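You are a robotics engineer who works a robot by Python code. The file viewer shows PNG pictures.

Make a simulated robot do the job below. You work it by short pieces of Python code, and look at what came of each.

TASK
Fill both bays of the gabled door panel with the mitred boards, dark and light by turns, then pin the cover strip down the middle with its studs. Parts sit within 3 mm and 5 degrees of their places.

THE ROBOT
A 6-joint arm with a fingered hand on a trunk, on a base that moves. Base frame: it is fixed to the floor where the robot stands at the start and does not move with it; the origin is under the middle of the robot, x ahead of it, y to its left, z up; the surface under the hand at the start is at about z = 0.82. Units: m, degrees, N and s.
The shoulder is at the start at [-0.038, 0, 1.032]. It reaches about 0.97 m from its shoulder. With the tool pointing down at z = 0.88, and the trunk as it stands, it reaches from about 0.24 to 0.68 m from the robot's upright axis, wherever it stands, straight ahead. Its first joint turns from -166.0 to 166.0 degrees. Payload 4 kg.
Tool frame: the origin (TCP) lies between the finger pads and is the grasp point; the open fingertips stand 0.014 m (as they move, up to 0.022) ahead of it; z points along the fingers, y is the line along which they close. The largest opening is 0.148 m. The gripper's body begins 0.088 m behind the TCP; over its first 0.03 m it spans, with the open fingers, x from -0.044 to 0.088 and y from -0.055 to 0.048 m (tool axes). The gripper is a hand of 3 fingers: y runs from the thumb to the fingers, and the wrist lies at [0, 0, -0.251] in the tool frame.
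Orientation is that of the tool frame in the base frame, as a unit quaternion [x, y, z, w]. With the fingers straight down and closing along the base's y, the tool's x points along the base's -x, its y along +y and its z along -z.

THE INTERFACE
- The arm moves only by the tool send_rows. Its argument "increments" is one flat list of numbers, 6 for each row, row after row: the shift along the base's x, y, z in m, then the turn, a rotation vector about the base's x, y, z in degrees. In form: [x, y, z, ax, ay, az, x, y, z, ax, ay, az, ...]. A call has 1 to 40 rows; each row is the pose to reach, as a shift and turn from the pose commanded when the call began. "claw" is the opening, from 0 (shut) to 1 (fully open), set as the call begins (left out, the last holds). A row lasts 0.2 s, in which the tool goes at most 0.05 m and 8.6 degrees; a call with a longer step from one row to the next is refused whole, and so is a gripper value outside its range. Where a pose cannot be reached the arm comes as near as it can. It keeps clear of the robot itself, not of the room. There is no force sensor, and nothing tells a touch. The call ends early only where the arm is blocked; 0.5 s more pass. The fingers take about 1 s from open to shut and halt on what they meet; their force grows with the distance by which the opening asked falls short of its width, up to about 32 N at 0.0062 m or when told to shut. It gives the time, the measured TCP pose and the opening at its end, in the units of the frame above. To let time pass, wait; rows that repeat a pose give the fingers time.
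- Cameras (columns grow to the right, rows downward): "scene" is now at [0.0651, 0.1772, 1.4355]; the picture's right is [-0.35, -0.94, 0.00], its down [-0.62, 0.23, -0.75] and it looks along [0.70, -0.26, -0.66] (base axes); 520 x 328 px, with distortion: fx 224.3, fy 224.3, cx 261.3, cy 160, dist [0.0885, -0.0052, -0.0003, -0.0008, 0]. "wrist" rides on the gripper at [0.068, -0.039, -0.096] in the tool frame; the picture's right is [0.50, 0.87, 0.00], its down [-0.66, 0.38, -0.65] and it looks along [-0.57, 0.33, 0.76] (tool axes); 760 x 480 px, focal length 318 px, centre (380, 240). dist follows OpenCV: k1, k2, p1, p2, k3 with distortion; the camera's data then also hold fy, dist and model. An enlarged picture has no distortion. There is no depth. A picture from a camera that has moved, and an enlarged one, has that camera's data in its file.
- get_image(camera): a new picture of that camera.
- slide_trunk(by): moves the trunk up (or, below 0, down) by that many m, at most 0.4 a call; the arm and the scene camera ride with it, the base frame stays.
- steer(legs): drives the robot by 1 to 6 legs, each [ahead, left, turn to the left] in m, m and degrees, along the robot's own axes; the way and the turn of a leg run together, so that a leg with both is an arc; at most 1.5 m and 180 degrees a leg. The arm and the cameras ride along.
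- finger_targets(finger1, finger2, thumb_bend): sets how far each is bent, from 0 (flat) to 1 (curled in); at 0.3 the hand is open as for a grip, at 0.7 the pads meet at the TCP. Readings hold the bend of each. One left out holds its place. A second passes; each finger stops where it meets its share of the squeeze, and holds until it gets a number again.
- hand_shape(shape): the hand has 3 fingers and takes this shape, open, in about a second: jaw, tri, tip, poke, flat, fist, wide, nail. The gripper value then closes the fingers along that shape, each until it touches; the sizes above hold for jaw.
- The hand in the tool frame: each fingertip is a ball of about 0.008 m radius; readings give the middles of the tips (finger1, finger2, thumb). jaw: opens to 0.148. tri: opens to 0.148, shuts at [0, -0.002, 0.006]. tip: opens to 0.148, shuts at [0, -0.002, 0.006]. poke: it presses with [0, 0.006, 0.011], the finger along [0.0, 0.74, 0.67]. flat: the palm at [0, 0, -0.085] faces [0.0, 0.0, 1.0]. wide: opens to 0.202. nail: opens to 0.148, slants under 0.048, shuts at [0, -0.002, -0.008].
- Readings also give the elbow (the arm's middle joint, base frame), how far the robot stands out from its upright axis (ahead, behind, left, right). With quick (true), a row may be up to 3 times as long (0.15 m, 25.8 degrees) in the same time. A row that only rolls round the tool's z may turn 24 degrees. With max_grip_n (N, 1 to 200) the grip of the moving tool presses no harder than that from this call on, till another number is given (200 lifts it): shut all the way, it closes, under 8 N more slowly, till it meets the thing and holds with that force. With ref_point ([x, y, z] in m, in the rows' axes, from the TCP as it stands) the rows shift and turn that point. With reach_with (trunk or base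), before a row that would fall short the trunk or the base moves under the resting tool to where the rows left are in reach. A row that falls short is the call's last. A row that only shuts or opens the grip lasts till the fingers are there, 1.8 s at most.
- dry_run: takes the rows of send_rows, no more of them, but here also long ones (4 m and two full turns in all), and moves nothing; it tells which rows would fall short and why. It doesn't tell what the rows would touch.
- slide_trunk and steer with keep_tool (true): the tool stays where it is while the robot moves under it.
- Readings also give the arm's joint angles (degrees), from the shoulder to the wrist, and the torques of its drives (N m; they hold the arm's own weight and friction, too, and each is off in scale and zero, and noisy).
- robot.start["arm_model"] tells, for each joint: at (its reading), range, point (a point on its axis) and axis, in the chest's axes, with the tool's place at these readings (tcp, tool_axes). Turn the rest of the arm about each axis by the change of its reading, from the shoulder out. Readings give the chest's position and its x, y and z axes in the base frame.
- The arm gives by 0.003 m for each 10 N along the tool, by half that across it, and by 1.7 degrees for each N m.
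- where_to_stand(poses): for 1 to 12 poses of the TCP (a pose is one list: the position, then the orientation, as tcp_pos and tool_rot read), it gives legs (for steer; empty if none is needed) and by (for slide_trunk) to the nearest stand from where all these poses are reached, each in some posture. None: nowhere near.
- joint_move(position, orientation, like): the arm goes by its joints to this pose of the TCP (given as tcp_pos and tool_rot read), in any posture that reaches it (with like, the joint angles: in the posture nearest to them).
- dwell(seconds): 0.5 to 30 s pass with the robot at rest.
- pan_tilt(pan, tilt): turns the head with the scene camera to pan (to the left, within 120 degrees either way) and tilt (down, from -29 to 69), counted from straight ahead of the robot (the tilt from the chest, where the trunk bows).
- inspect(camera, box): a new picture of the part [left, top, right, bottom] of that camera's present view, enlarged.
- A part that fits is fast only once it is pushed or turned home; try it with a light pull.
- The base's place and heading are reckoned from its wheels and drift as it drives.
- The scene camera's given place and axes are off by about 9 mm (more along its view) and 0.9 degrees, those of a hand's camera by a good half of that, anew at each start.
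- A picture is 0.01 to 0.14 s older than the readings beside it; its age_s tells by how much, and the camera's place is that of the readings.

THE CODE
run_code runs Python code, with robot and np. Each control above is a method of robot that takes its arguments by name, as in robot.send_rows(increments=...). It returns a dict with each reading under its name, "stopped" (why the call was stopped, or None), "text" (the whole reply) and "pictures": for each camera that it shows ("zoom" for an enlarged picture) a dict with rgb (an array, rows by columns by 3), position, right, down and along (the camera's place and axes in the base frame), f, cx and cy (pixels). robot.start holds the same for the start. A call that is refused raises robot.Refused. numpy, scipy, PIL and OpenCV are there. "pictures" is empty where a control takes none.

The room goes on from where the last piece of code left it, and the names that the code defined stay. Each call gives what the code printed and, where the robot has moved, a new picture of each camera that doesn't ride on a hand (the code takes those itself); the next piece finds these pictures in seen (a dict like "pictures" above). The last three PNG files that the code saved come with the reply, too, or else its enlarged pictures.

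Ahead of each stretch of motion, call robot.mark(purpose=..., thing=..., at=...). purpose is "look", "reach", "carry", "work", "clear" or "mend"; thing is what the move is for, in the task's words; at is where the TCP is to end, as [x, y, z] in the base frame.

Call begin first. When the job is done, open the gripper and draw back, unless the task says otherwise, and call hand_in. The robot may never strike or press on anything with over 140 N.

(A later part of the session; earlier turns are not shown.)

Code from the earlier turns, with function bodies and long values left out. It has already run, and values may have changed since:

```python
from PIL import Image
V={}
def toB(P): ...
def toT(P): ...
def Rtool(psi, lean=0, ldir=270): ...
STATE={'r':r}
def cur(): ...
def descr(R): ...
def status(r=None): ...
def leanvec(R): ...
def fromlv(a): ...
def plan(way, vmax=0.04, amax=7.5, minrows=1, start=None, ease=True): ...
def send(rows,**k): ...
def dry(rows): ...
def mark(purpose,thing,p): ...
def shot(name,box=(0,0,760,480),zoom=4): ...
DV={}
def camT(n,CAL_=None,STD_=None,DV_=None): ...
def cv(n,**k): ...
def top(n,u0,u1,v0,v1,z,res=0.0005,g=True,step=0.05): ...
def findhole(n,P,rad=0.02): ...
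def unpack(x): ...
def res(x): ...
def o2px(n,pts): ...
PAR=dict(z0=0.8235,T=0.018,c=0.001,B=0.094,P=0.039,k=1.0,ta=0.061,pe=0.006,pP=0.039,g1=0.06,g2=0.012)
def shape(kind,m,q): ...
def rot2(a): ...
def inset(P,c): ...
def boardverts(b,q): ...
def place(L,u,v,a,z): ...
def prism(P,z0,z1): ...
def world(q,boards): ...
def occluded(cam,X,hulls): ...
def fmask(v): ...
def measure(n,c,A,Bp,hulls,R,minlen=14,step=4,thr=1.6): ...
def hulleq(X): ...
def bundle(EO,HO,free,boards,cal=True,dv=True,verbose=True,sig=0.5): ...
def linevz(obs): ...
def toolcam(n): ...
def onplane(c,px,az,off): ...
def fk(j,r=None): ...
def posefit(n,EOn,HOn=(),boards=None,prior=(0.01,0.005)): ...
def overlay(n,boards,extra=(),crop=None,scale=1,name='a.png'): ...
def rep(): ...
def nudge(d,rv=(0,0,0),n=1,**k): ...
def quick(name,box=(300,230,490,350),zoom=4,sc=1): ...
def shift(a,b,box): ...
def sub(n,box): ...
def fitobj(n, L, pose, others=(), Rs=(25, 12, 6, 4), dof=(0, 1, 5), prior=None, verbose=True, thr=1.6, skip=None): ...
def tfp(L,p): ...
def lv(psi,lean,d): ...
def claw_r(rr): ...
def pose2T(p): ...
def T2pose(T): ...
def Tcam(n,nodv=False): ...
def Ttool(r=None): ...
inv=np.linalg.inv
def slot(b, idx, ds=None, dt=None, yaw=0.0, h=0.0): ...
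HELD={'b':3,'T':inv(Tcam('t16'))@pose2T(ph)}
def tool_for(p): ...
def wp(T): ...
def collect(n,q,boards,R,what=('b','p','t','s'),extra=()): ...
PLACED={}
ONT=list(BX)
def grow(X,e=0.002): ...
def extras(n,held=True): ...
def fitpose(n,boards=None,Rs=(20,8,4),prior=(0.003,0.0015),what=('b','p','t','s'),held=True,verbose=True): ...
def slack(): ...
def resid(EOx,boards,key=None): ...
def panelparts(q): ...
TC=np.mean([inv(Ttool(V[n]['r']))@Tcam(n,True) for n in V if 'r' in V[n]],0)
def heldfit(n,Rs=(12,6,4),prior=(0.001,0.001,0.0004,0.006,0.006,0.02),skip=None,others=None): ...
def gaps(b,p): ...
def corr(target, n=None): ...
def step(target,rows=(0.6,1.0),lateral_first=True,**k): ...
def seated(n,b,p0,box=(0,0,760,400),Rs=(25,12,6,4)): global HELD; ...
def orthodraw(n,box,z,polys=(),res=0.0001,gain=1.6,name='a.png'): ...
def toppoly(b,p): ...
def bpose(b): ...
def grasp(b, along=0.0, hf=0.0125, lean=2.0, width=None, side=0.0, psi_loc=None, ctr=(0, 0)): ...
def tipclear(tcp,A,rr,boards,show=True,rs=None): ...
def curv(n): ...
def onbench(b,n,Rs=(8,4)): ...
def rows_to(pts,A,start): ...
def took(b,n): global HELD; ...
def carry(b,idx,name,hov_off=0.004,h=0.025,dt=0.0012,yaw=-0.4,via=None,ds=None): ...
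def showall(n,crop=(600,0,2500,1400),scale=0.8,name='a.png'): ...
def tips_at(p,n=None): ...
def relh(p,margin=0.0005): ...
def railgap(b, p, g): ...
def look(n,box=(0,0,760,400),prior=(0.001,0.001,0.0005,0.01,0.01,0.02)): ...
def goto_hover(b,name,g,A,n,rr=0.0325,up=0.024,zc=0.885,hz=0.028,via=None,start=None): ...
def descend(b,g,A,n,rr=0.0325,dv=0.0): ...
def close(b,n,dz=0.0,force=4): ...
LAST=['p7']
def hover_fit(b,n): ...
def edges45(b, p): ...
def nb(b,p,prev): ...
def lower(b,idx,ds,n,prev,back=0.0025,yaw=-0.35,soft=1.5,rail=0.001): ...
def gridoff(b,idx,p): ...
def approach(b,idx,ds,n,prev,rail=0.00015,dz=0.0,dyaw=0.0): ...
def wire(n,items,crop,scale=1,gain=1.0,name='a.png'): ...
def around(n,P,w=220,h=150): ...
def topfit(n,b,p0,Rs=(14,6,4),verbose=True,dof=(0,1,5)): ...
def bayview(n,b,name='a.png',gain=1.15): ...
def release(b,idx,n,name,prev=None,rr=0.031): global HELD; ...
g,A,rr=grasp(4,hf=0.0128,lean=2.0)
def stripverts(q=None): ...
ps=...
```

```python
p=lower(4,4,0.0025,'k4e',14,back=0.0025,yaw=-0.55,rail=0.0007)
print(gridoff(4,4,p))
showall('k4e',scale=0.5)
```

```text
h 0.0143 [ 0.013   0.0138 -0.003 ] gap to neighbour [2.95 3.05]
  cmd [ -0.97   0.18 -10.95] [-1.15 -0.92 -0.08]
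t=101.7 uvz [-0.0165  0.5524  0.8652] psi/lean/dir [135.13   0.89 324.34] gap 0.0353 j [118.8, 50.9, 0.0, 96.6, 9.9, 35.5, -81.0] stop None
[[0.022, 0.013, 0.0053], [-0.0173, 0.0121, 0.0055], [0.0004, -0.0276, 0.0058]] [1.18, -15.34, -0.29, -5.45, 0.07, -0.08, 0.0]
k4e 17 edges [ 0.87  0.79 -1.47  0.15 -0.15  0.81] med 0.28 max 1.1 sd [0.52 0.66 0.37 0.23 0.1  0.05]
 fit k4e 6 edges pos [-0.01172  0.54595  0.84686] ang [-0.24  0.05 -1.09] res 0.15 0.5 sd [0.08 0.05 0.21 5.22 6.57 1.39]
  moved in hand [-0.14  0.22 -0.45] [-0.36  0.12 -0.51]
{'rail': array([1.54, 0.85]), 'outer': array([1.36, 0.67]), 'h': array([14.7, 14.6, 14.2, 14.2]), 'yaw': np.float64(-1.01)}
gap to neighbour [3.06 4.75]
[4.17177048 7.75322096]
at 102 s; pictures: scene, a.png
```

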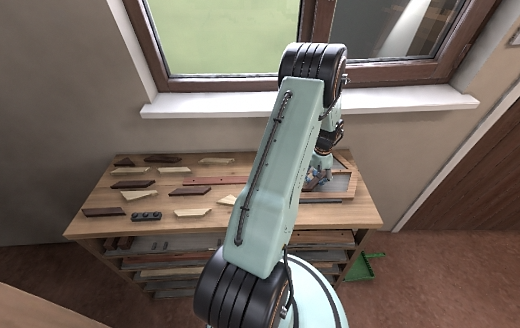

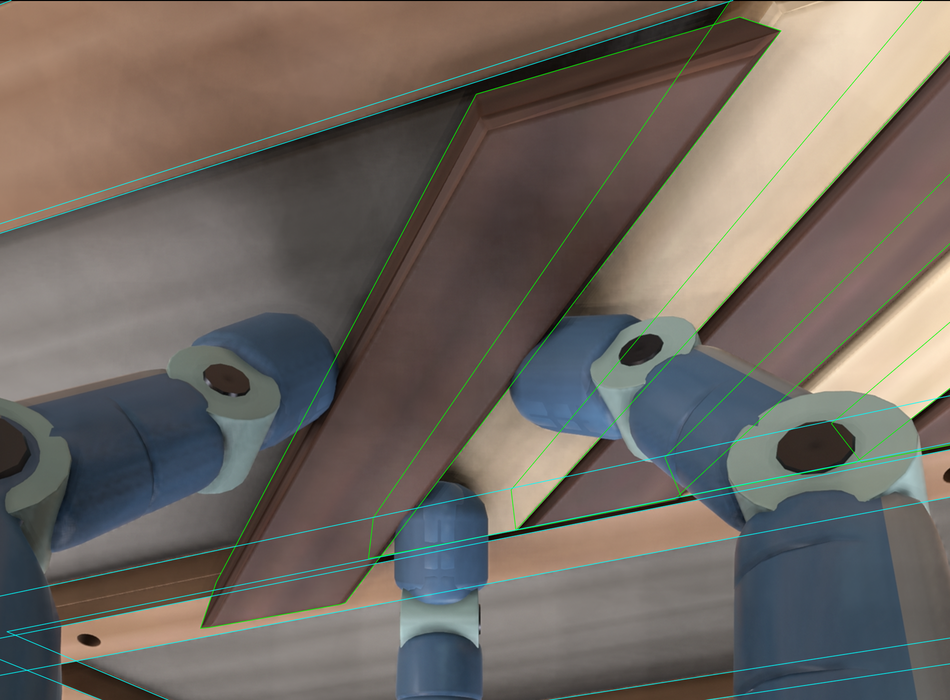

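```python
p=approach(4,4,0.0028,'k4f',14,rail=0.00025,dyaw=0.35)
showall('k4f',scale=0.5)
```

```text
cmd [-2.87  0.4   0.  ] [0.   0.   0.35]
t=102.3 uvz [-0.0191  0.5514  0.8636] psi/lean/dir [135.62   0.9  324.58] gap 0.0354 j [118.6, 50.8, 0.0, 96.9, 10.0, 35.3, -81.3] stop None
[1.43, -15.3, -0.34, -5.49, 0.03, 0.0, 0.03]
k4f 17 edges [ 1.18 -2.44  0.64  0.48 -0.39 -0.96] med 0.38 max 1.1 sd [0.52 0.7  0.4  0.24 0.1  0.05]
 fit k4f 6 edges pos [-0.01435  0.54606  0.84653] ang [-0.24  0.02 -0.65] res 0.16 0.5 sd [0.08 0.05 0.21 5.2  6.6  1.39]
  moved in hand [ 0.07 -0.01 -0.03] [-0.01 -0.05 -0.12]
{'rail': array([0.91, 0.52]), 'outer': array([0.95, 0.56]), 'h': array([14.3, 14.3, 13.9, 13.9]), 'yaw': np.float64(-0.57)}
offset [2.34 4.42] nominal 2.38
gap to neighbour [1.24 1.41]
at 102 s; pictures: scene, a.png
```

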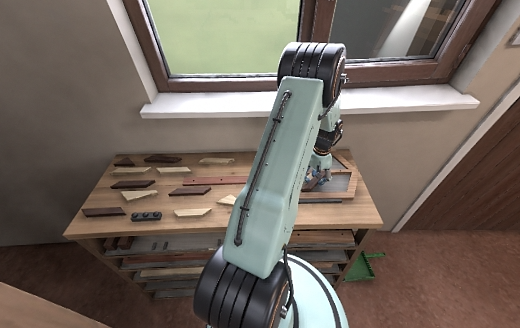

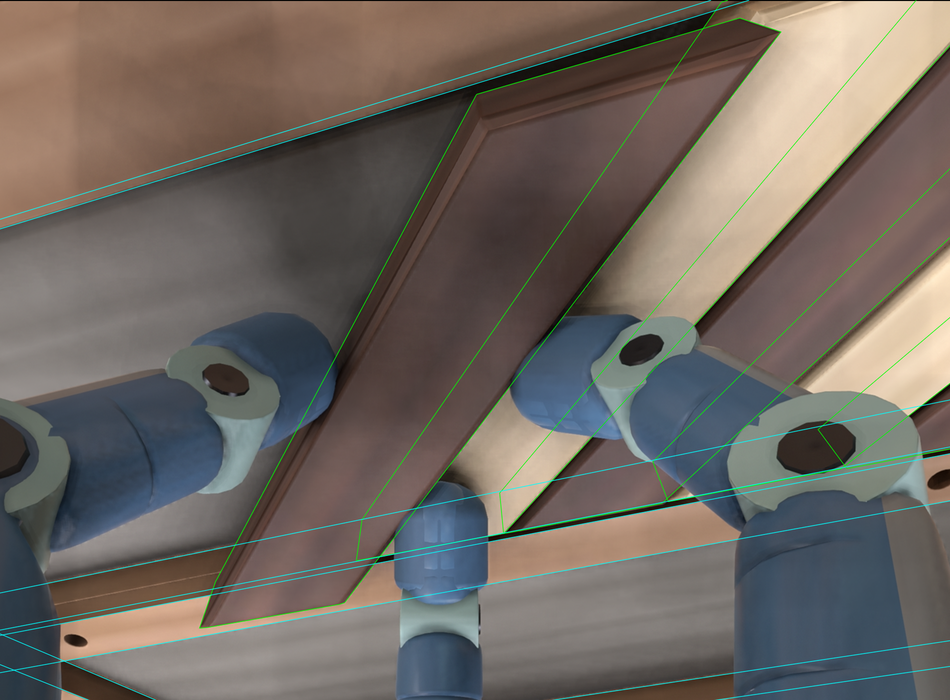

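```python
nudge([-0.0003,0.00035,0])
p=look('k4g',prior=(0.002,0.002,0.002,0.03,0.03,0.03)); LAST[0]='k4g'; print(gridoff(4,4,p),nb(4,p,14))
gp=gaps(4,p)
if gp['outer'].min()>0.55 and nb(4,p,14).min()>0.1:
    release(4,4,'k4h','dark mitred board',14)
else: showall('k4g',scale=0.5)
```

```text
t=102.6 uvz [-0.0189  0.5513  0.8636] psi/lean/dir [135.62   0.9  324.58] gap 0.0354 j [118.6, 50.8, 0.0, 96.9, 10.0, 35.3, -81.3] stop None
k4g 17 edges [ 1.15 -2.58  0.66  0.61 -0.38 -0.99] med 0.38 max 1.1 sd [0.52 0.69 0.4  0.24 0.1  0.05]
 fit k4g 6 edges pos [-0.01422  0.54603  0.84656] ang [-0.23  0.02 -0.68] res 0.16 0.5 sd [0.08 0.05 0.21 5.21 6.6  1.39]
  moved in hand [ 0. -0.  0.] [0. 0. 0.]
{'rail': array([0.98, 0.57]), 'outer': array([0.96, 0.55]), 'h': array([14.3, 14.3, 13.9, 13.9]), 'yaw': np.float64(-0.6)}
[2.43569899 4.61346774] [1.33 1.61]
at 103 s; pictures: scene, a.png
```

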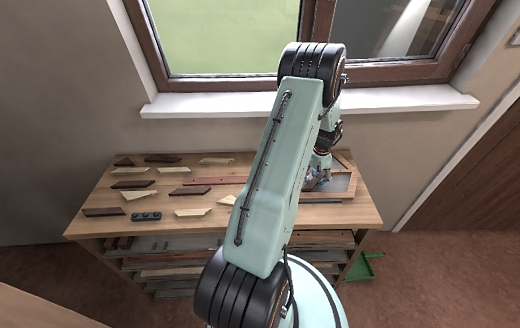

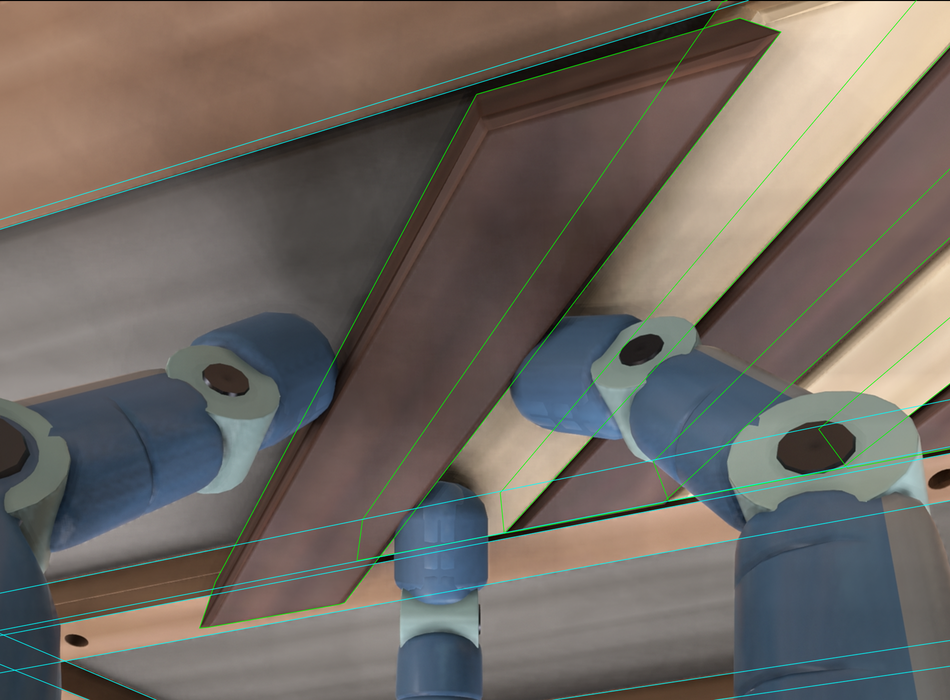

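```python
nudge([-0.0005,0.0004,0])
p=look('k4g',prior=(0.002,0.002,0.002,0.03,0.03,0.03)); LAST[0]='k4g'; print(gridoff(4,4,p),nb(4,p,14))
gp=gaps(4,p)
if gp['outer'].min()>0.6 and nb(4,p,14).min()>0.1:
    release(4,4,'k4h','dark mitred board',14)
else: showall('k4g',scale=0.5)
```

```text
t=103.0 uvz [-0.0209  0.5518  0.8627] psi/lean/dir [135.62   0.9  324.58] gap 0.0352 j [118.4, 50.8, 0.0, 96.8, 9.9, 35.4, -81.1] stop None
k4g 17 edges [ 0.77 -0.36  0.08  0.62  0.63 -0.12] med 0.31 max 1.2 sd [0.52 0.7  0.4  0.24 0.1  0.05]
 fit k4g 6 edges pos [-0.01496  0.54666  0.84649] ang [-0.46 -0.19 -0.73] res 0.16 0.6 sd [0.08 0.05 0.21 5.2  6.56 1.38]
  moved in hand [ 0.21 -0.24  0.04] [-0.21 -0.21 -0.04]
{'rail': array([ 0.41, -0.04]), 'outer': array([1.66, 1.21]), 'h': array([14.2, 14.3, 13.9, 13.8]), 'yaw': np.float64(-0.66)}
[0.93268473 3.30559771] [-0.17  0.3 ]
at 103 s; pictures: scene, a.png
```

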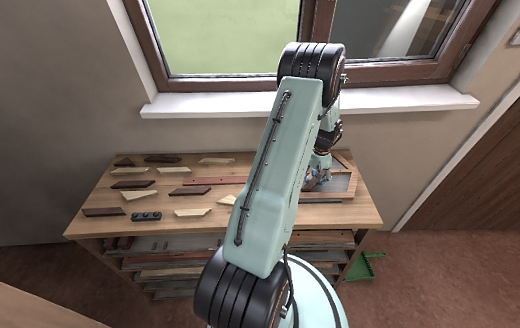

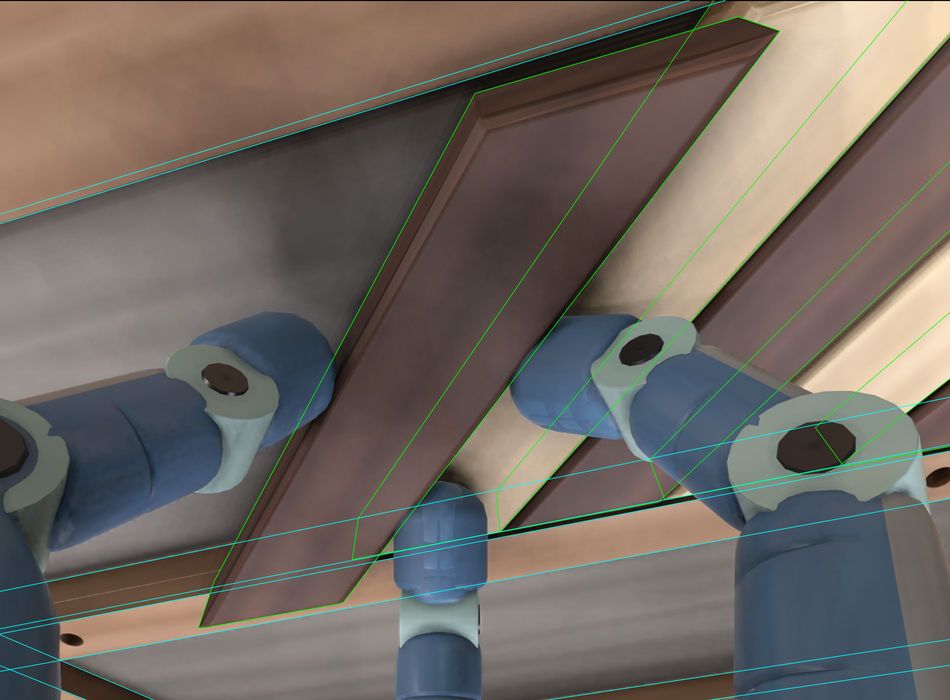

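```python
release(4,4,'k4h','dark mitred board',14)
showall('k4h',scale=0.7,name='b.png')
```

```text
t=104.2 uvz [-0.0209  0.552   0.8628] psi/lean/dir [135.62   0.9  324.58] gap 0.0464 j [118.4, 50.8, 0.0, 96.8, 10.0, 35.4, -81.1] stop None
k4h 17 edges [ 0.91 -0.84  0.05  0.76  0.64 -0.17] med 0.31 max 1.3 sd [0.52 0.71 0.42 0.25 0.1  0.04]
 fit k4h 2 edges pos [-0.01441  0.54604  0.83348] ang [ 0.    0.   -1.01] res 0.29 0.5 sd [0.13 0.1  1.28]
{'rail': array([1.36, 0.73]), 'outer': array([1.36, 0.72]), 'h': array([1., 1., 1., 1.]), 'yaw': np.float64(-0.94)} offset [1.55 4.87]
at 104 s; pictures: scene, a.png, b.png
```

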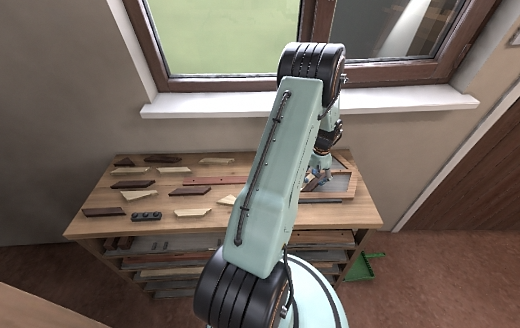

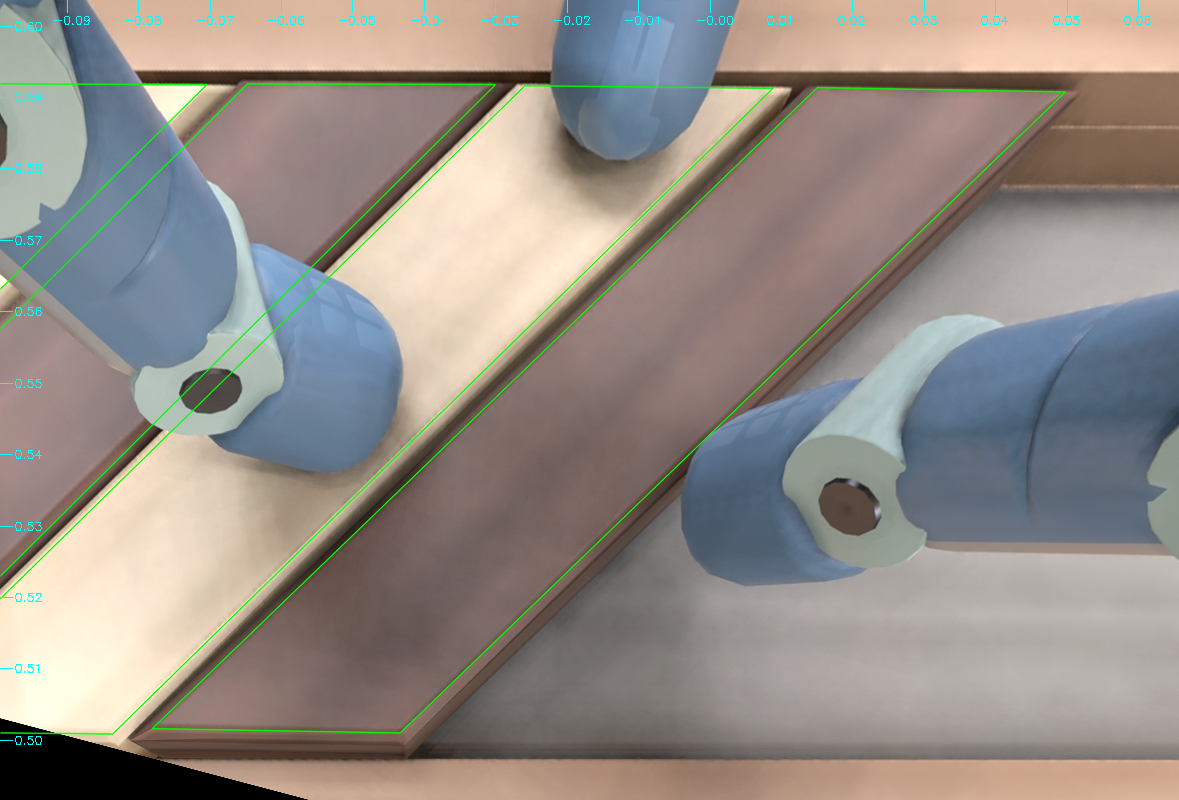

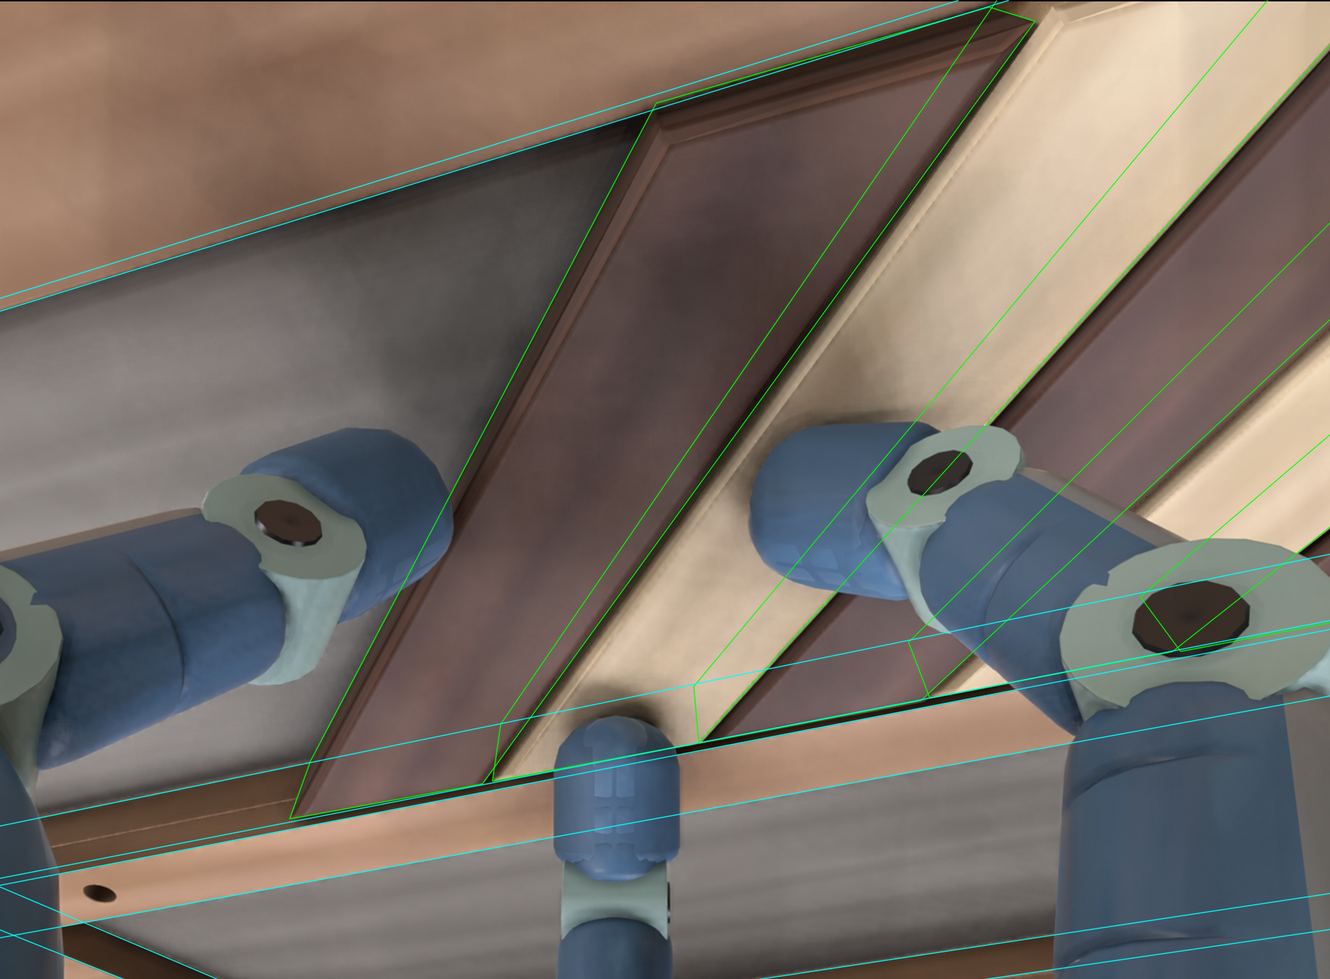

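```python
g,A,rr=grasp(10,hf=0.0128,lean=2.0); print(g,A,rr); tipclear(g,A,0.0315,ONT)
goto_hover(10,'light mitred board',g,A,'k10a',rr=0.0315,zc=0.895)
g,A,rr=grasp(10,hf=0.0128,lean=2.0); tipclear(g,A,0.0315,ONT)
showall('k10a',crop=(0,0,3040,1600),scale=0.5)
```

```text
[-0.61158778  0.65032483  0.8414062 ] [ 8.98367900e+01 -5.69709772e-03 -1.99999189e+00] 0.026699100655033458
[('f1', np.float64(12.4), [(10, np.float64(0.7)), (2, np.float64(22.8))]), ('f2', np.float64(12.4), [(10, np.float64(0.8)), (2, np.float64(42.7))]), ('th', np.float64(10.7), [(10, np.float64(2.9)), ('strip', np.float64(47.2))])]
18 rows: every row is in reach
t=108.3 uvz [-0.6101  0.6509  0.8689] psi/lean/dir [ 89.63   1.9  276.41] gap 0.047 j [59.7, 61.4, 0.0, 60.1, 4.8, 54.0, 29.2] stop None
k10a 21 edges [-1.15 -1.01  0.76 -0.07 -0.34  0.84] med 0.56 max 2.2 sd [0.83 0.67 0.43 0.15 0.13 0.09]
 fit k10a 5 edges pos [-0.61171  0.6438   0.82358] ang [  0.     0.   -45.07] res 0.24 0.7 sd [0.09 0.05 0.88]
board moved [-0.1  0. ] 0.09
[('f1', np.float64(12.4), [(10, np.float64(0.7)), (2, np.float64(22.9))]), ('f2', np.float64(12.4), [(10, np.float64(0.8)), (2, np.float64(42.5))]), ('th', np.float64(10.7), [(10, np.float64(2.9)), ('strip', np.float64(47.3))])]
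at 108 s; pictures: scene, a.png
```

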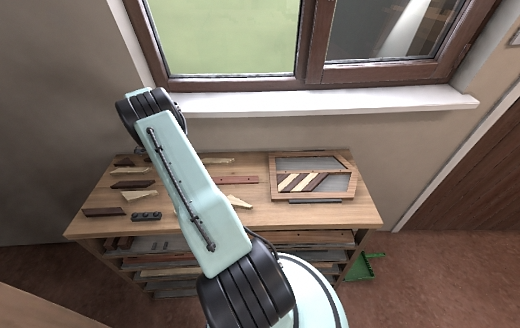

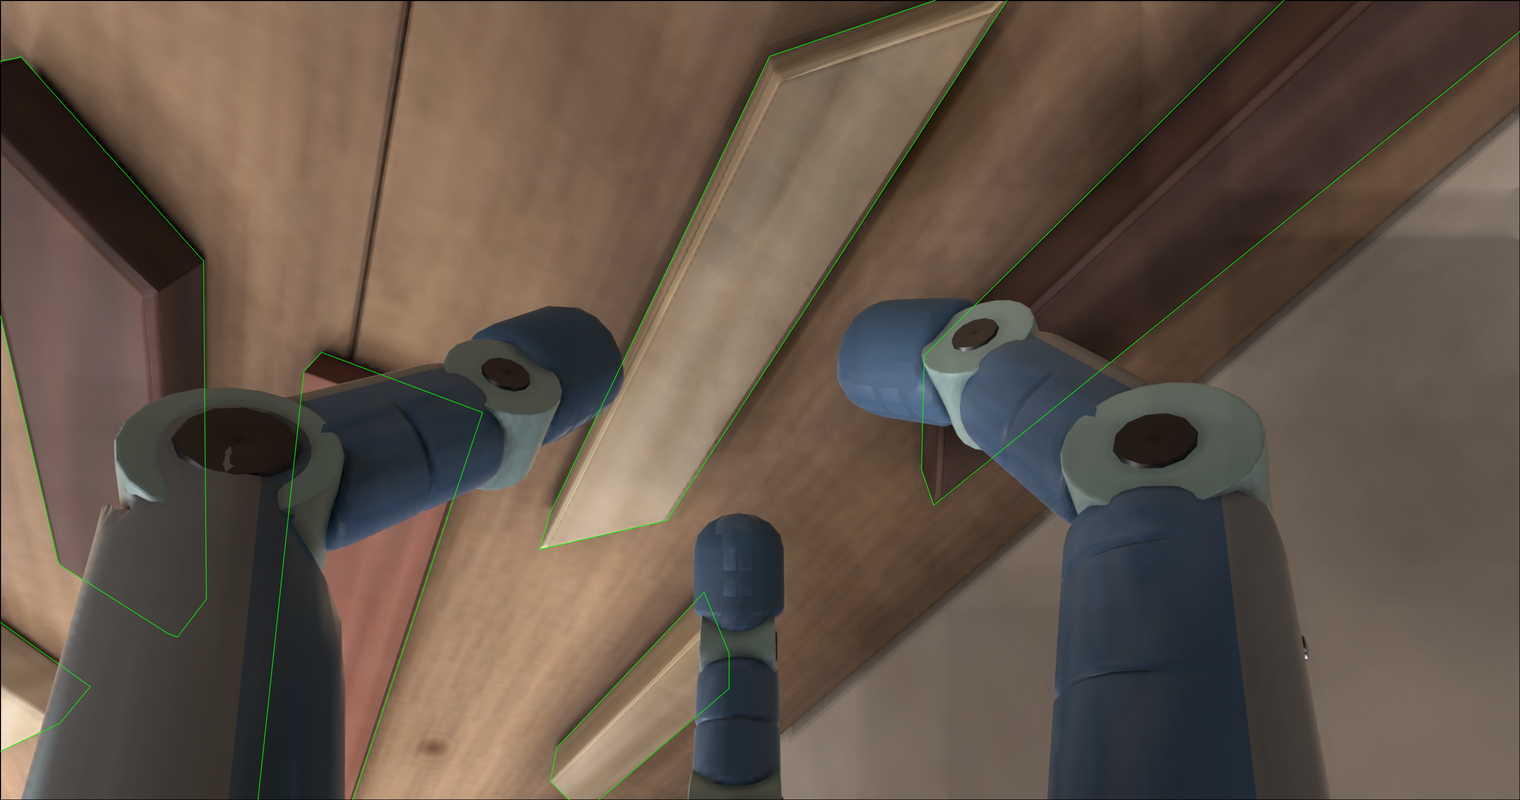

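```python
err=descend(10,g,A,'k10b',dv=0.0012,rr=0.0315)
s=curv('k10b'); tc=tipclear(s[0],leanvec(s[1]),0.0315,ONT,show=False)
if np.abs(err).max()<0.0013:
    p=close(10,'k10c',dz=float(np.clip(err[2]+0.0003,-0.001,0.0005)))
    showall('k10c',scale=0.5)
else: showall('k10b',scale=0.5)
```

```text
[('f1', np.float64(12.4), [(10, np.float64(1.9)), (2, np.float64(21.7))]), ('f2', np.float64(12.4), [(10, np.float64(2.0)), (2, np.float64(41.6))]), ('th', np.float64(10.8), [(10, np.float64(1.7)), ('strip', np.float64(47.6))])]
t=109.3 uvz [-0.6122  0.6532  0.8407] psi/lean/dir [ 90.25   1.9  276.72] gap 0.047 j [59.5, 64.8, 0.0, 58.0, 4.9, 52.8, 28.7] stop None
[1.71, -18.74, -0.34, -7.21, 0.07, -0.13, 0.0]
k10b 19 edges [ 0.38 -0.66  0.54 -0.38  0.74  1.13] med 0.32 max 0.9 sd [0.76 0.54 0.38 0.11 0.1  0.05]
err [-0.7  0.8 -0.3] [0.3  0.1  0.17]
[('f1', np.float64(12.2), [(10, np.float64(2.5)), (2, np.float64(21.2))]), ('f2', np.float64(12.1), [(10, np.float64(2.9)), (2, np.float64(40.4))]), ('th', np.float64(10.6), [(10, np.float64(1.0)), ('strip', np.float64(48.4))])]
t=110.6 uvz [-0.6117  0.6518  0.842 ] psi/lean/dir [ 90.25   1.9  276.72] gap 0.0347 j [59.5, 64.7, 0.0, 58.1, 4.9, 52.8, 28.7] stop None
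[[0.0172, 0.0111, 0.0061], [-0.0205, 0.0138, 0.0058], [-0.0002, -0.0294, 0.0072]] [1.54, -18.12, -0.16, -7.59, 0.04, 0.07, 0.01]
t=111.2 uvz [-0.6117  0.6518  0.8418] psi/lean/dir [ 90.25   1.9  276.72] gap 0.0341 j [59.5, 64.7, 0.0, 58.1, 4.9, 52.8, 28.7] stop None
[[0.0148, 0.0114, 0.0044], [-0.0178, 0.0119, 0.0045], [0.0, -0.0285, 0.0062]] [1.54, -18.22, -0.15, -7.7, 0.05, -0.05, 0.0]
k10c 13 edges [ 5.22  2.27 -2.78 -0.73  1.09 -0.18] med 0.74 max 2.2 sd [0.99 1.17 0.53 0.23 0.15 0.14]
 fit k10c 6 edges pos [-0.61123  0.64415  0.82358] ang [  0.     0.   -44.55] res 0.64 2.0 sd [0.07 0.05 0.8 ]
tips above bottom [np.float64(0.0153), np.float64(0.015), np.float64(0.0122)] piece in tool [-0.0011 -0.0082  0.019 ]
at 111 s; pictures: scene, a.png
```

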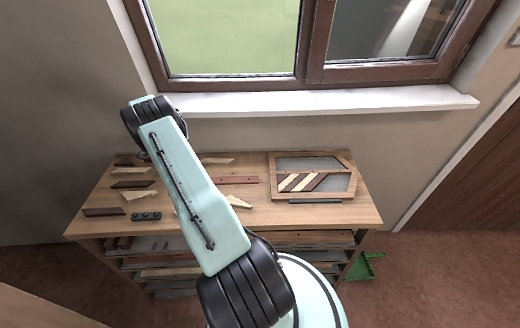

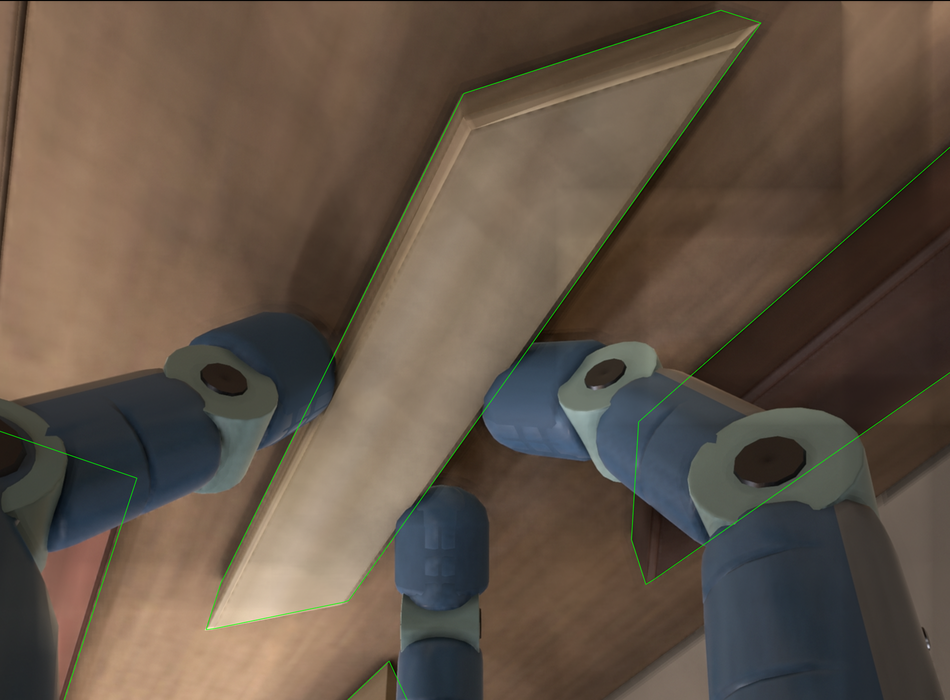

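```python
print(DV['k10b']*1000,DV['k10c']*1000)
def regrip_fit(n,nprev):
    b=HELD['b']; DV[n]=DV[nprev].copy(); HELD['T']=inv(Tcam(n))@pose2T(bpose(b))
    fitpose(n,Rs=(10,5,4),prior=(0.0015,0.001)); O,_=world(PAR,ONT)
    p=fitobj(n,boardverts(b,PAR),bpose(b),others=[O[k] for k in ONT]+[O['strip']],Rs=(25,10,4),dof=range(6),prior=(0.002,0.002,0.0006,0.03,0.01,0.05))
    HELD['T']=inv(Tcam(n))@pose2T(p); HELD['p']=p; HELD['n']=n
    Tt=Tcam(n)@inv(TC); print('tips above bottom',[round((Tt@np.r_[t_,1])[2]-p[2],4) for t_ in STATE['r']['fingertips']],'piece in tool',(TC@HELD['T'])[:3,3].round(4))
    return p
p=regrip_fit('k10c','k10b')
showall('k10c',crop=(0,0,3040,1600),scale=0.5)
```

```text
[ 0.37898715 -0.66421217  0.54177793 -0.38118919  0.73567951  1.12549444] [ 5.21862301  2.26751065 -2.78061014 -0.73268783  1.08500421 -0.17646238]
k10c 14 edges [ 0.01 -0.02 -0.6  -0.12  0.24  0.44] med 0.4 max 1.8 sd [0.78 0.79 0.41 0.16 0.11 0.11]
 fit k10c 5 edges pos [-0.61102  0.64442  0.82377] ang [  0.96   0.08 -44.57] res 0.12 0.3 sd [ 0.09  0.08  0.27 10.87  4.92  1.31]
tips above bottom [np.float64(0.0145), np.float64(0.0143), np.float64(0.0113)] piece in tool [-0.0012 -0.0084  0.0182]
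at 111 s; pictures: a.png
```

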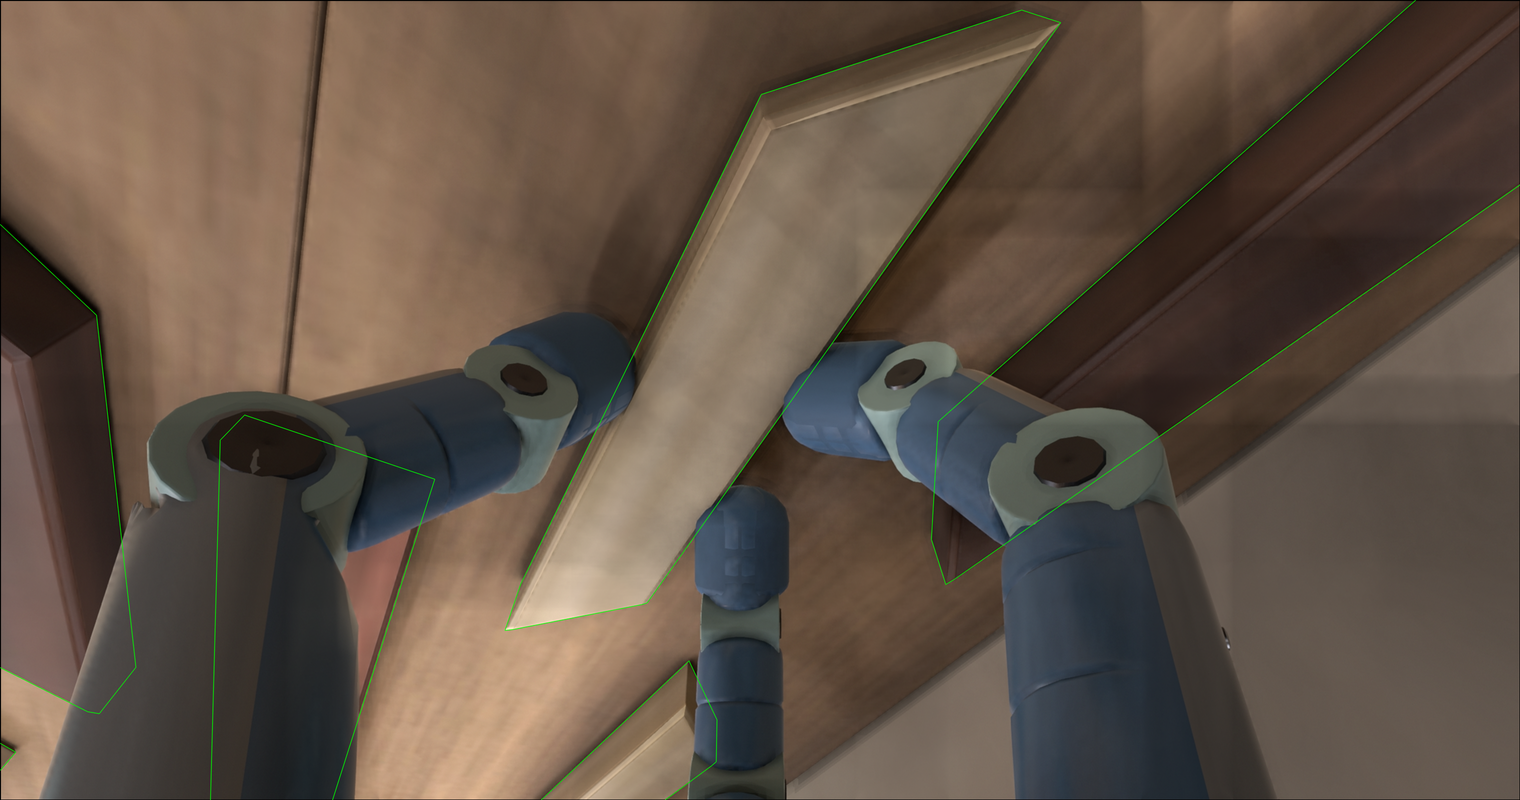

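```python
mark('carry','light mitred board',[0.02,0.55,0.863])
r=send([np.r_[toB([0,0,z]),0,0,0] for z in (0.006,0.016)]); print(r['fingertips'],r['joint torques'])
shot('k10d',box=(0,0,760,400)); fitpose('k10d',Rs=(16,6,4),prior=(0.002,0.001)); p=heldfit('k10d',Rs=(20,10,4),prior=(0.002,0.002,0.002,0.05,0.05,0.05)); LAST[0]='k10d'
print([round(t[2]-p[2],4) for t in tips_at(p)])
showall('k10d',scale=0.5)
```

```text
t=112.1 uvz [-0.6123  0.6528  0.8579] psi/lean/dir [ 90.25   1.9  276.72] gap 0.0337 j [59.5, 62.9, 0.0, 59.0, 4.9, 53.7, 28.7] stop None
[[0.0148, 0.0114, 0.0044], [-0.018, 0.0108, 0.005], [-0.0007, -0.0282, 0.0051]] [1.75, -18.61, -0.36, -8.06, 0.02, 0.04, 0.02]
k10d 16 edges [-0.62 -0.9   1.47 -1.01 -0.84 -0.66] med 0.48 max 1.8 sd [0.84 0.81 0.42 0.19 0.12 0.14]
 fit k10d 6 edges pos [-0.61101  0.64314  0.83805] ang [  2.39   0.43 -44.39] res 0.54 2.1 sd [0.08 0.08 0.26 9.12 4.25 1.48]
  moved in hand [ 0.1  -0.28 -1.31] [1.33 0.32 0.17]
[np.float64(0.0158), np.float64(0.0151), np.float64(0.0137)]
at 112 s; pictures: scene, a.png
```

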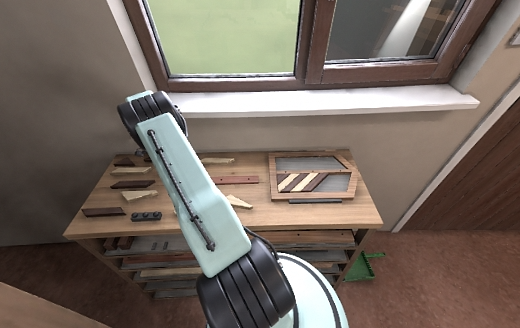

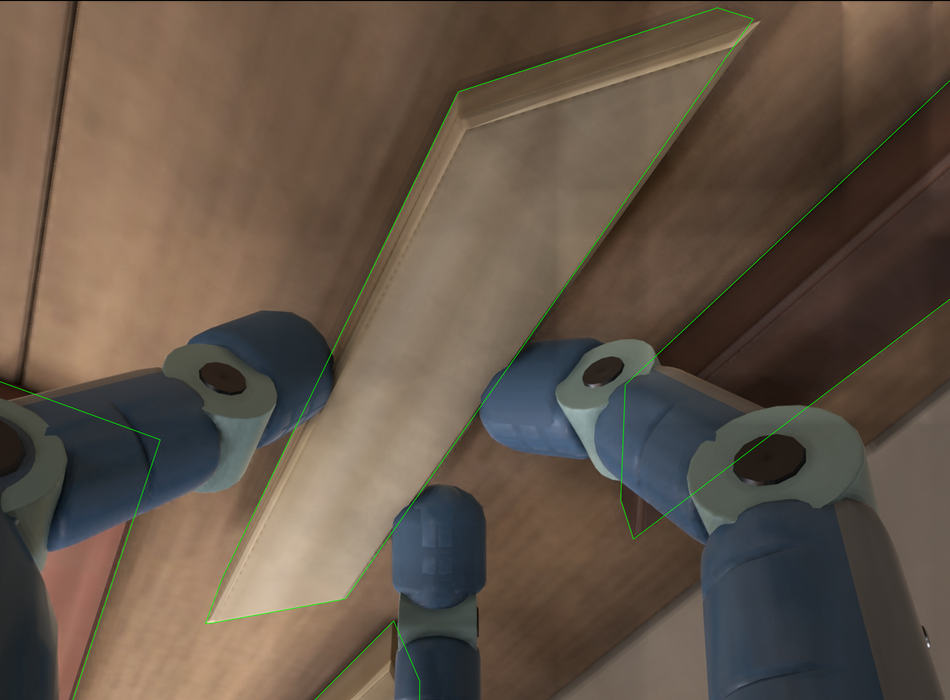

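```python
a=V['k10c']['rgb'].astype(float); b_=V['k10d']['rgb'].astype(float)
def enh(x): return np.clip((x-40)*1.9,0,255).astype(np.uint8)
cr=(950,0,2200,1350)
im=np.concatenate([enh(a[cr[1]:cr[3],cr[0]:cr[2]]),enh(b_[cr[1]:cr[3],cr[0]:cr[2]])],1)
Image.fromarray(im).resize((1750,945)).save('a.png')
```

```text
at 112 s; pictures: a.png
```

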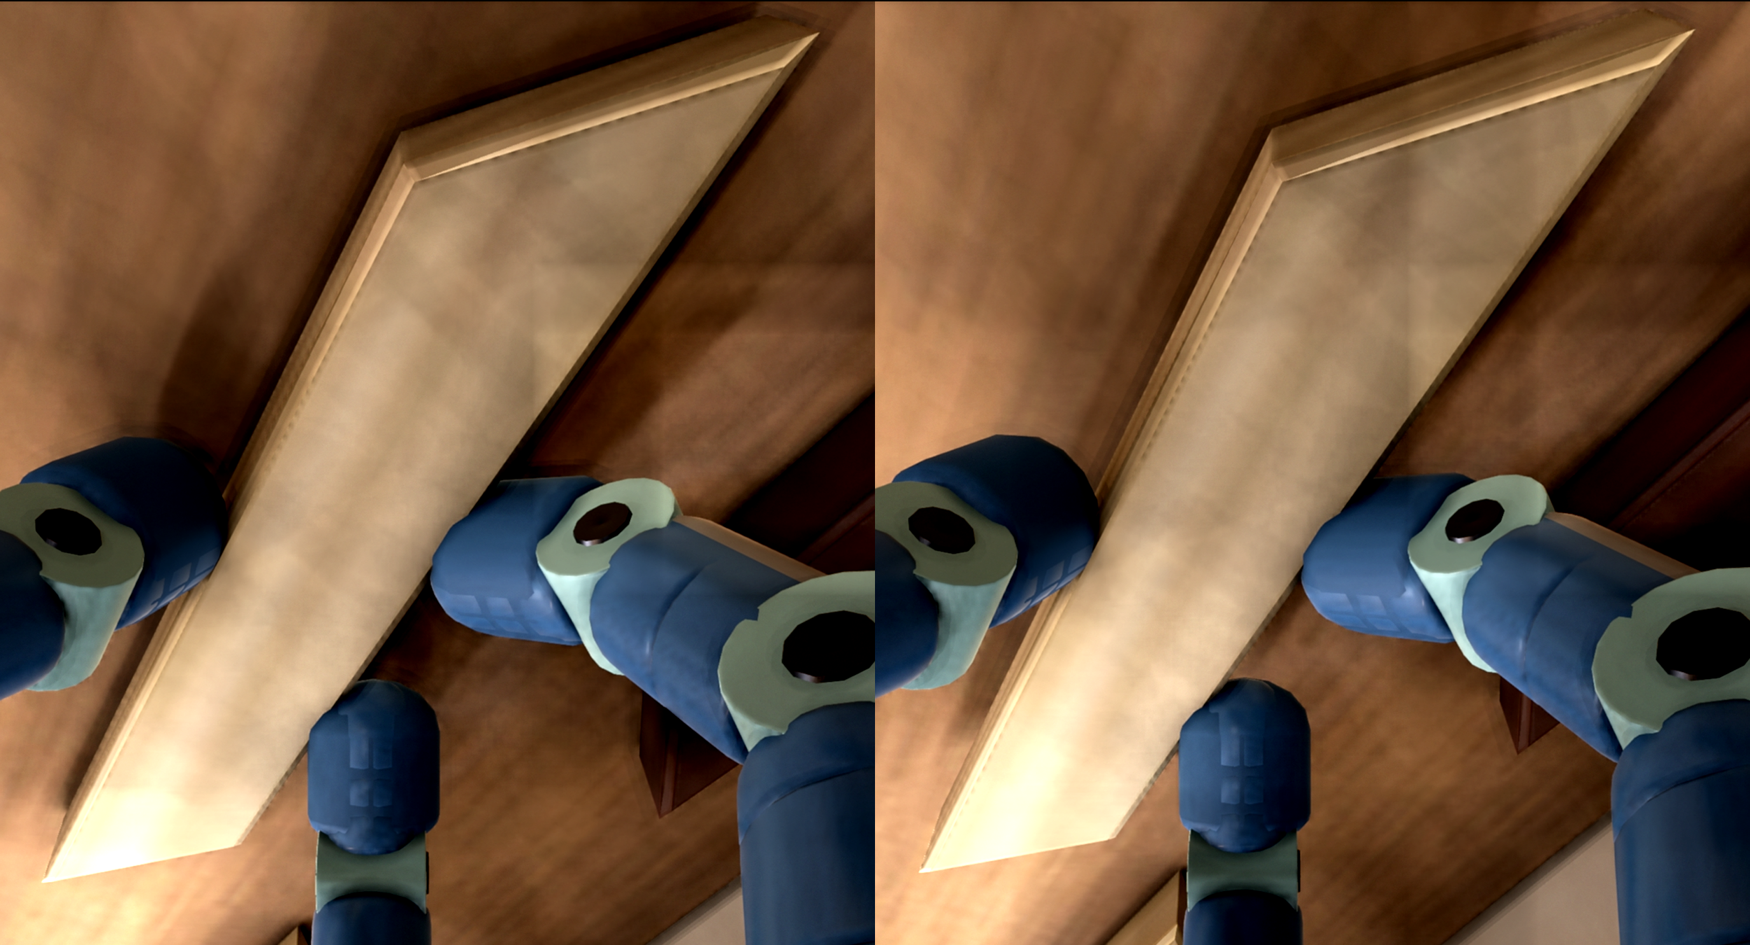

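```python
p=fitobj('k10d',boardverts(10,PAR),HELD['p']+np.array([0,0.0003,0.0008,-0.012,-0.003,0]),others=[],Rs=(6,4,3),dof=range(6),prior=(0.001,0.001,0.001,0.02,0.02,0.02))
HELD['T']=inv(Tcam('k10d'))@pose2T(p); HELD['p']=p
def carry2(b,idx,name,hov_off=0.004,h=0.025,dt=0.0012,yaw=-0.4,via=None,ds=None,up=0.021,zc=None):
    hov=slot(b,idx,dt=dt,h=h,yaw=yaw,ds=ds+hov_off); Th=tool_for(hov); st=curv(HELD['n']); p0=st[0]; a0=leanvec(st[1]); p1,a1=wp(Th)
    da=a1-a0; da[0]=(da[0]+180)%360-180; d=p1-p0; L=np.linalg.norm(d[:2]); e=np.r_[d[:2]/L,0]; zc=zc or p1[2]+0.012
    way=[(p0+[0,0,up],a0),(np.r_[(p0+e*min(0.03,L*0.25))[:2],zc],a0+da*min(0.15,0.03/L))]+(via or [])+[(np.r_[(p1-e*min(0.03,L*0.25))[:2],zc],a0+da*0.93),(p1,a1)]
    rows=plan(way,vmax=0.036,amax=7.5,start=st); dr=dry(rows); assert dr['text'].startswith('every'), dr['text']
    mark('carry',name,p1-[0,0,0.012]); r=send(rows); print(r['fingertips'],r['joint torques']); return r
carry2(10,5,'light mitred board',ds=0.003,hov_off=0.005,yaw=-0.4,up=0.008)
p=hover_fit(10,'k10e')
print([round(t[2]-p[2],4) for t in tips_at(p)])
showall('k10e',scale=0.7)
```

```text
fit k10d 6 edges pos [-0.6114   0.64299  0.83919] ang [  1.4    1.48 -44.32] res 0.18 0.5 sd [0.07 0.07 0.22 7.78 3.7  1.33]
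21 rows: every row is in reach
t=116.9 uvz [0.0246 0.5512 0.876 ] psi/lean/dir [133.99   1.56 237.55] gap 0.0325 j [122.2, 51.4, 0.0, 93.6, 7.7, 36.7, -81.3] stop None
[[0.0161, 0.0098, 0.0065], [-0.0191, 0.0122, 0.0045], [-0.0007, -0.0282, 0.0051]] [1.36, -15.58, -0.29, -5.95, -0.01, -0.1, -0.01]
k10e 17 edges [ 2.36 -0.05  1.56  1.24  0.07 -1.11] med 0.26 max 1.3 sd [0.58 0.56 0.35 0.19 0.12 0.07]
 fit k10e 6 edges pos [0.03082 0.54513 0.85616] ang [-0.21 -1.12 -0.31] res 0.16 0.4 sd [0.07 0.06 0.24 5.35 7.09 1.39]
  moved in hand [ 0.49 -0.09 -0.31] [-0.12 -0.86  0.36]
{'rail': array([1.38, 1.22]), 'outer': array([-0.31, -0.47]), 'h': array([22.6, 23.3, 24.9, 24.1]), 'yaw': np.float64(-0.23)}
[np.float64(0.0118), np.float64(0.0147), np.float64(0.0135)]
at 117 s; pictures: scene, a.png
```

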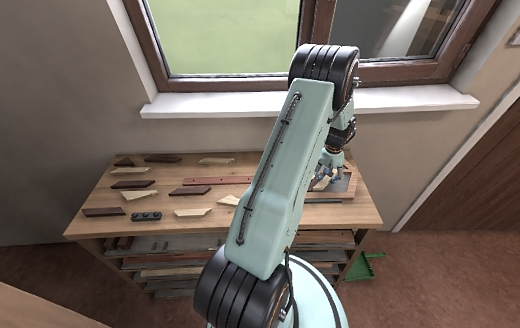

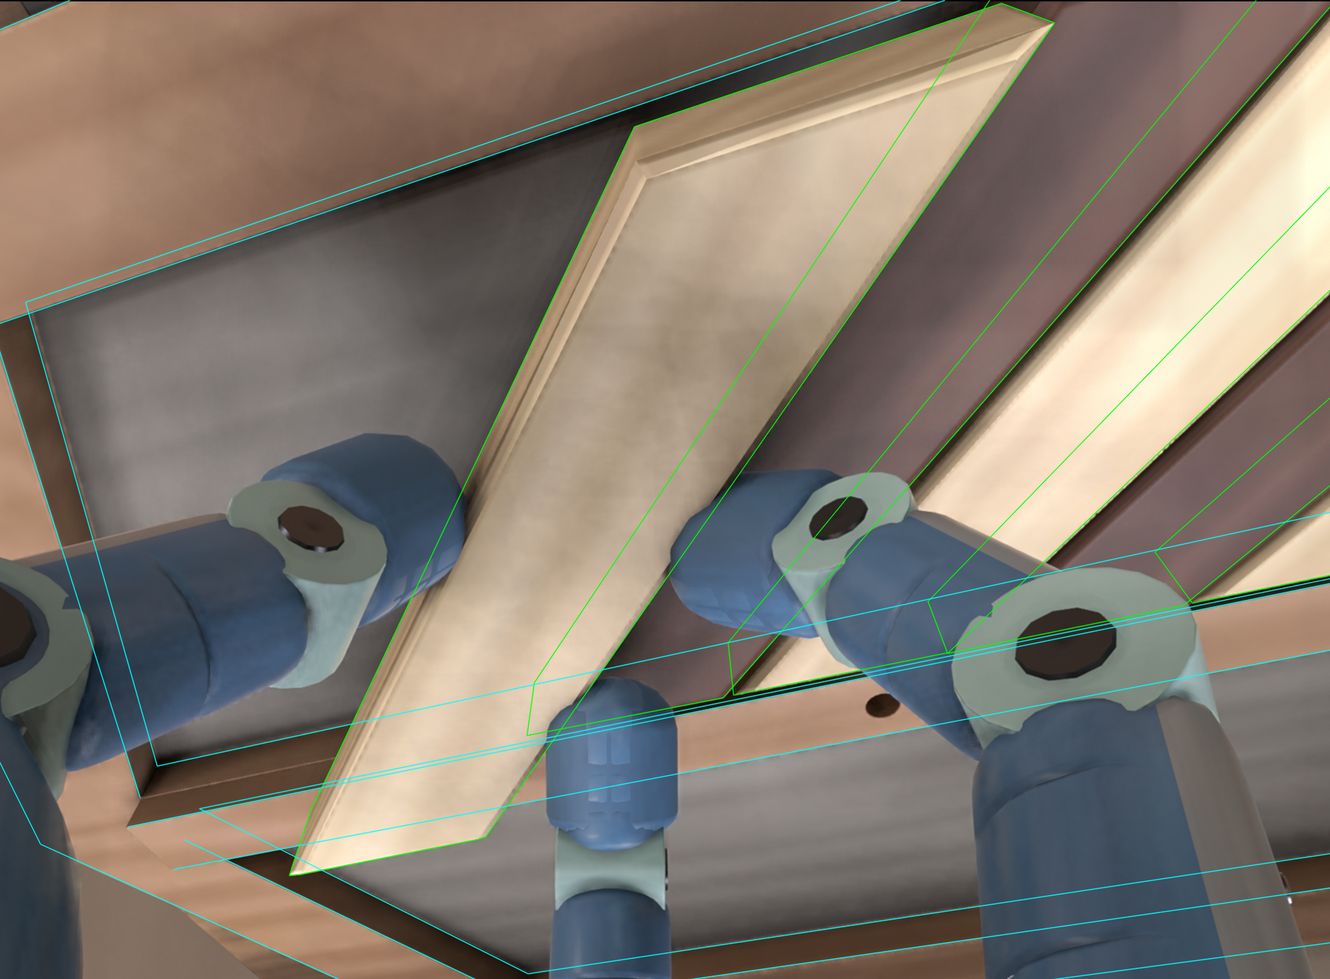

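```python
def lower2(b,idx,ds,n,prev,h,yaw=-0.35,soft=1.5,rail=0.001):
    tg=railgap(b,slot(b,idx,ds=ds,yaw=yaw,h=h),rail); tg[0]+=ds-gridoff(b,idx,tg).mean()/1000; print(relh(tg),'gap to neighbour',nb(b,tg,prev) if prev else None)
    k=dict(max_grip_n=soft,claw=0.0) if soft else {}
    r=step(tg,rows=(0.45,0.85,1.0),**k); print(r['fingertips'],r['joint torques'])
    p=look(n,prior=(0.002,0.002,0.002,0.03,0.03,0.03)); LAST[0]=n
    print('offset',gridoff(b,idx,p).round(2))
    if prev: print('gap to neighbour',nb(b,p,prev))
    return p
p=lower2(10,5,0.006,'k10f',4,h=0.013,yaw=-0.3,rail=0.0007,soft=2.0)
showall('k10f',scale=0.5)
```

```text
(np.float64(0.013716827776143303), array([ 0.0132,  0.0107, -0.0051])) gap to neighbour [3.22 1.06]
  cmd [ -3.62   0.5  -10.54] [ 0.21  1.12 -0.07]
t=117.8 uvz [0.0208 0.552  0.8658] psi/lean/dir [133.83   1.75 284.8 ] gap 0.0345 j [122.4, 52.5, 0.0, 93.3, 10.1, 36.3, -83.3] stop None
[[0.0161, 0.0098, 0.0065], [-0.0207, 0.0114, 0.0048], [-0.0007, -0.0282, 0.0051]] [1.23, -15.92, -0.3, -5.94, 0.04, -0.08, 0.05]
k10f 17 edges [ 1.71 -0.85 -0.68  0.68  0.62 -0.49] med 0.31 max 1.6 sd [0.53 0.5  0.34 0.17 0.1  0.06]
 fit k10f 6 edges pos [0.02637 0.54617 0.84654] ang [-1.78  0.18 -0.25] res 0.15 0.4 sd [0.07 0.06 0.23 5.69 7.06 1.39]
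  moved in hand [-0.32 -0.5  -0.02] [-2.03  0.08  0.07]
{'rail': array([0.31, 0.18]), 'outer': array([0.69, 0.57]), 'h': array([15.7, 15.6, 12.4, 12.5]), 'yaw': np.float64(-0.18)}
offset [4.7 5.5]
gap to neighbour [ 2.5  -0.02]
at 118 s; pictures: scene, a.png
```

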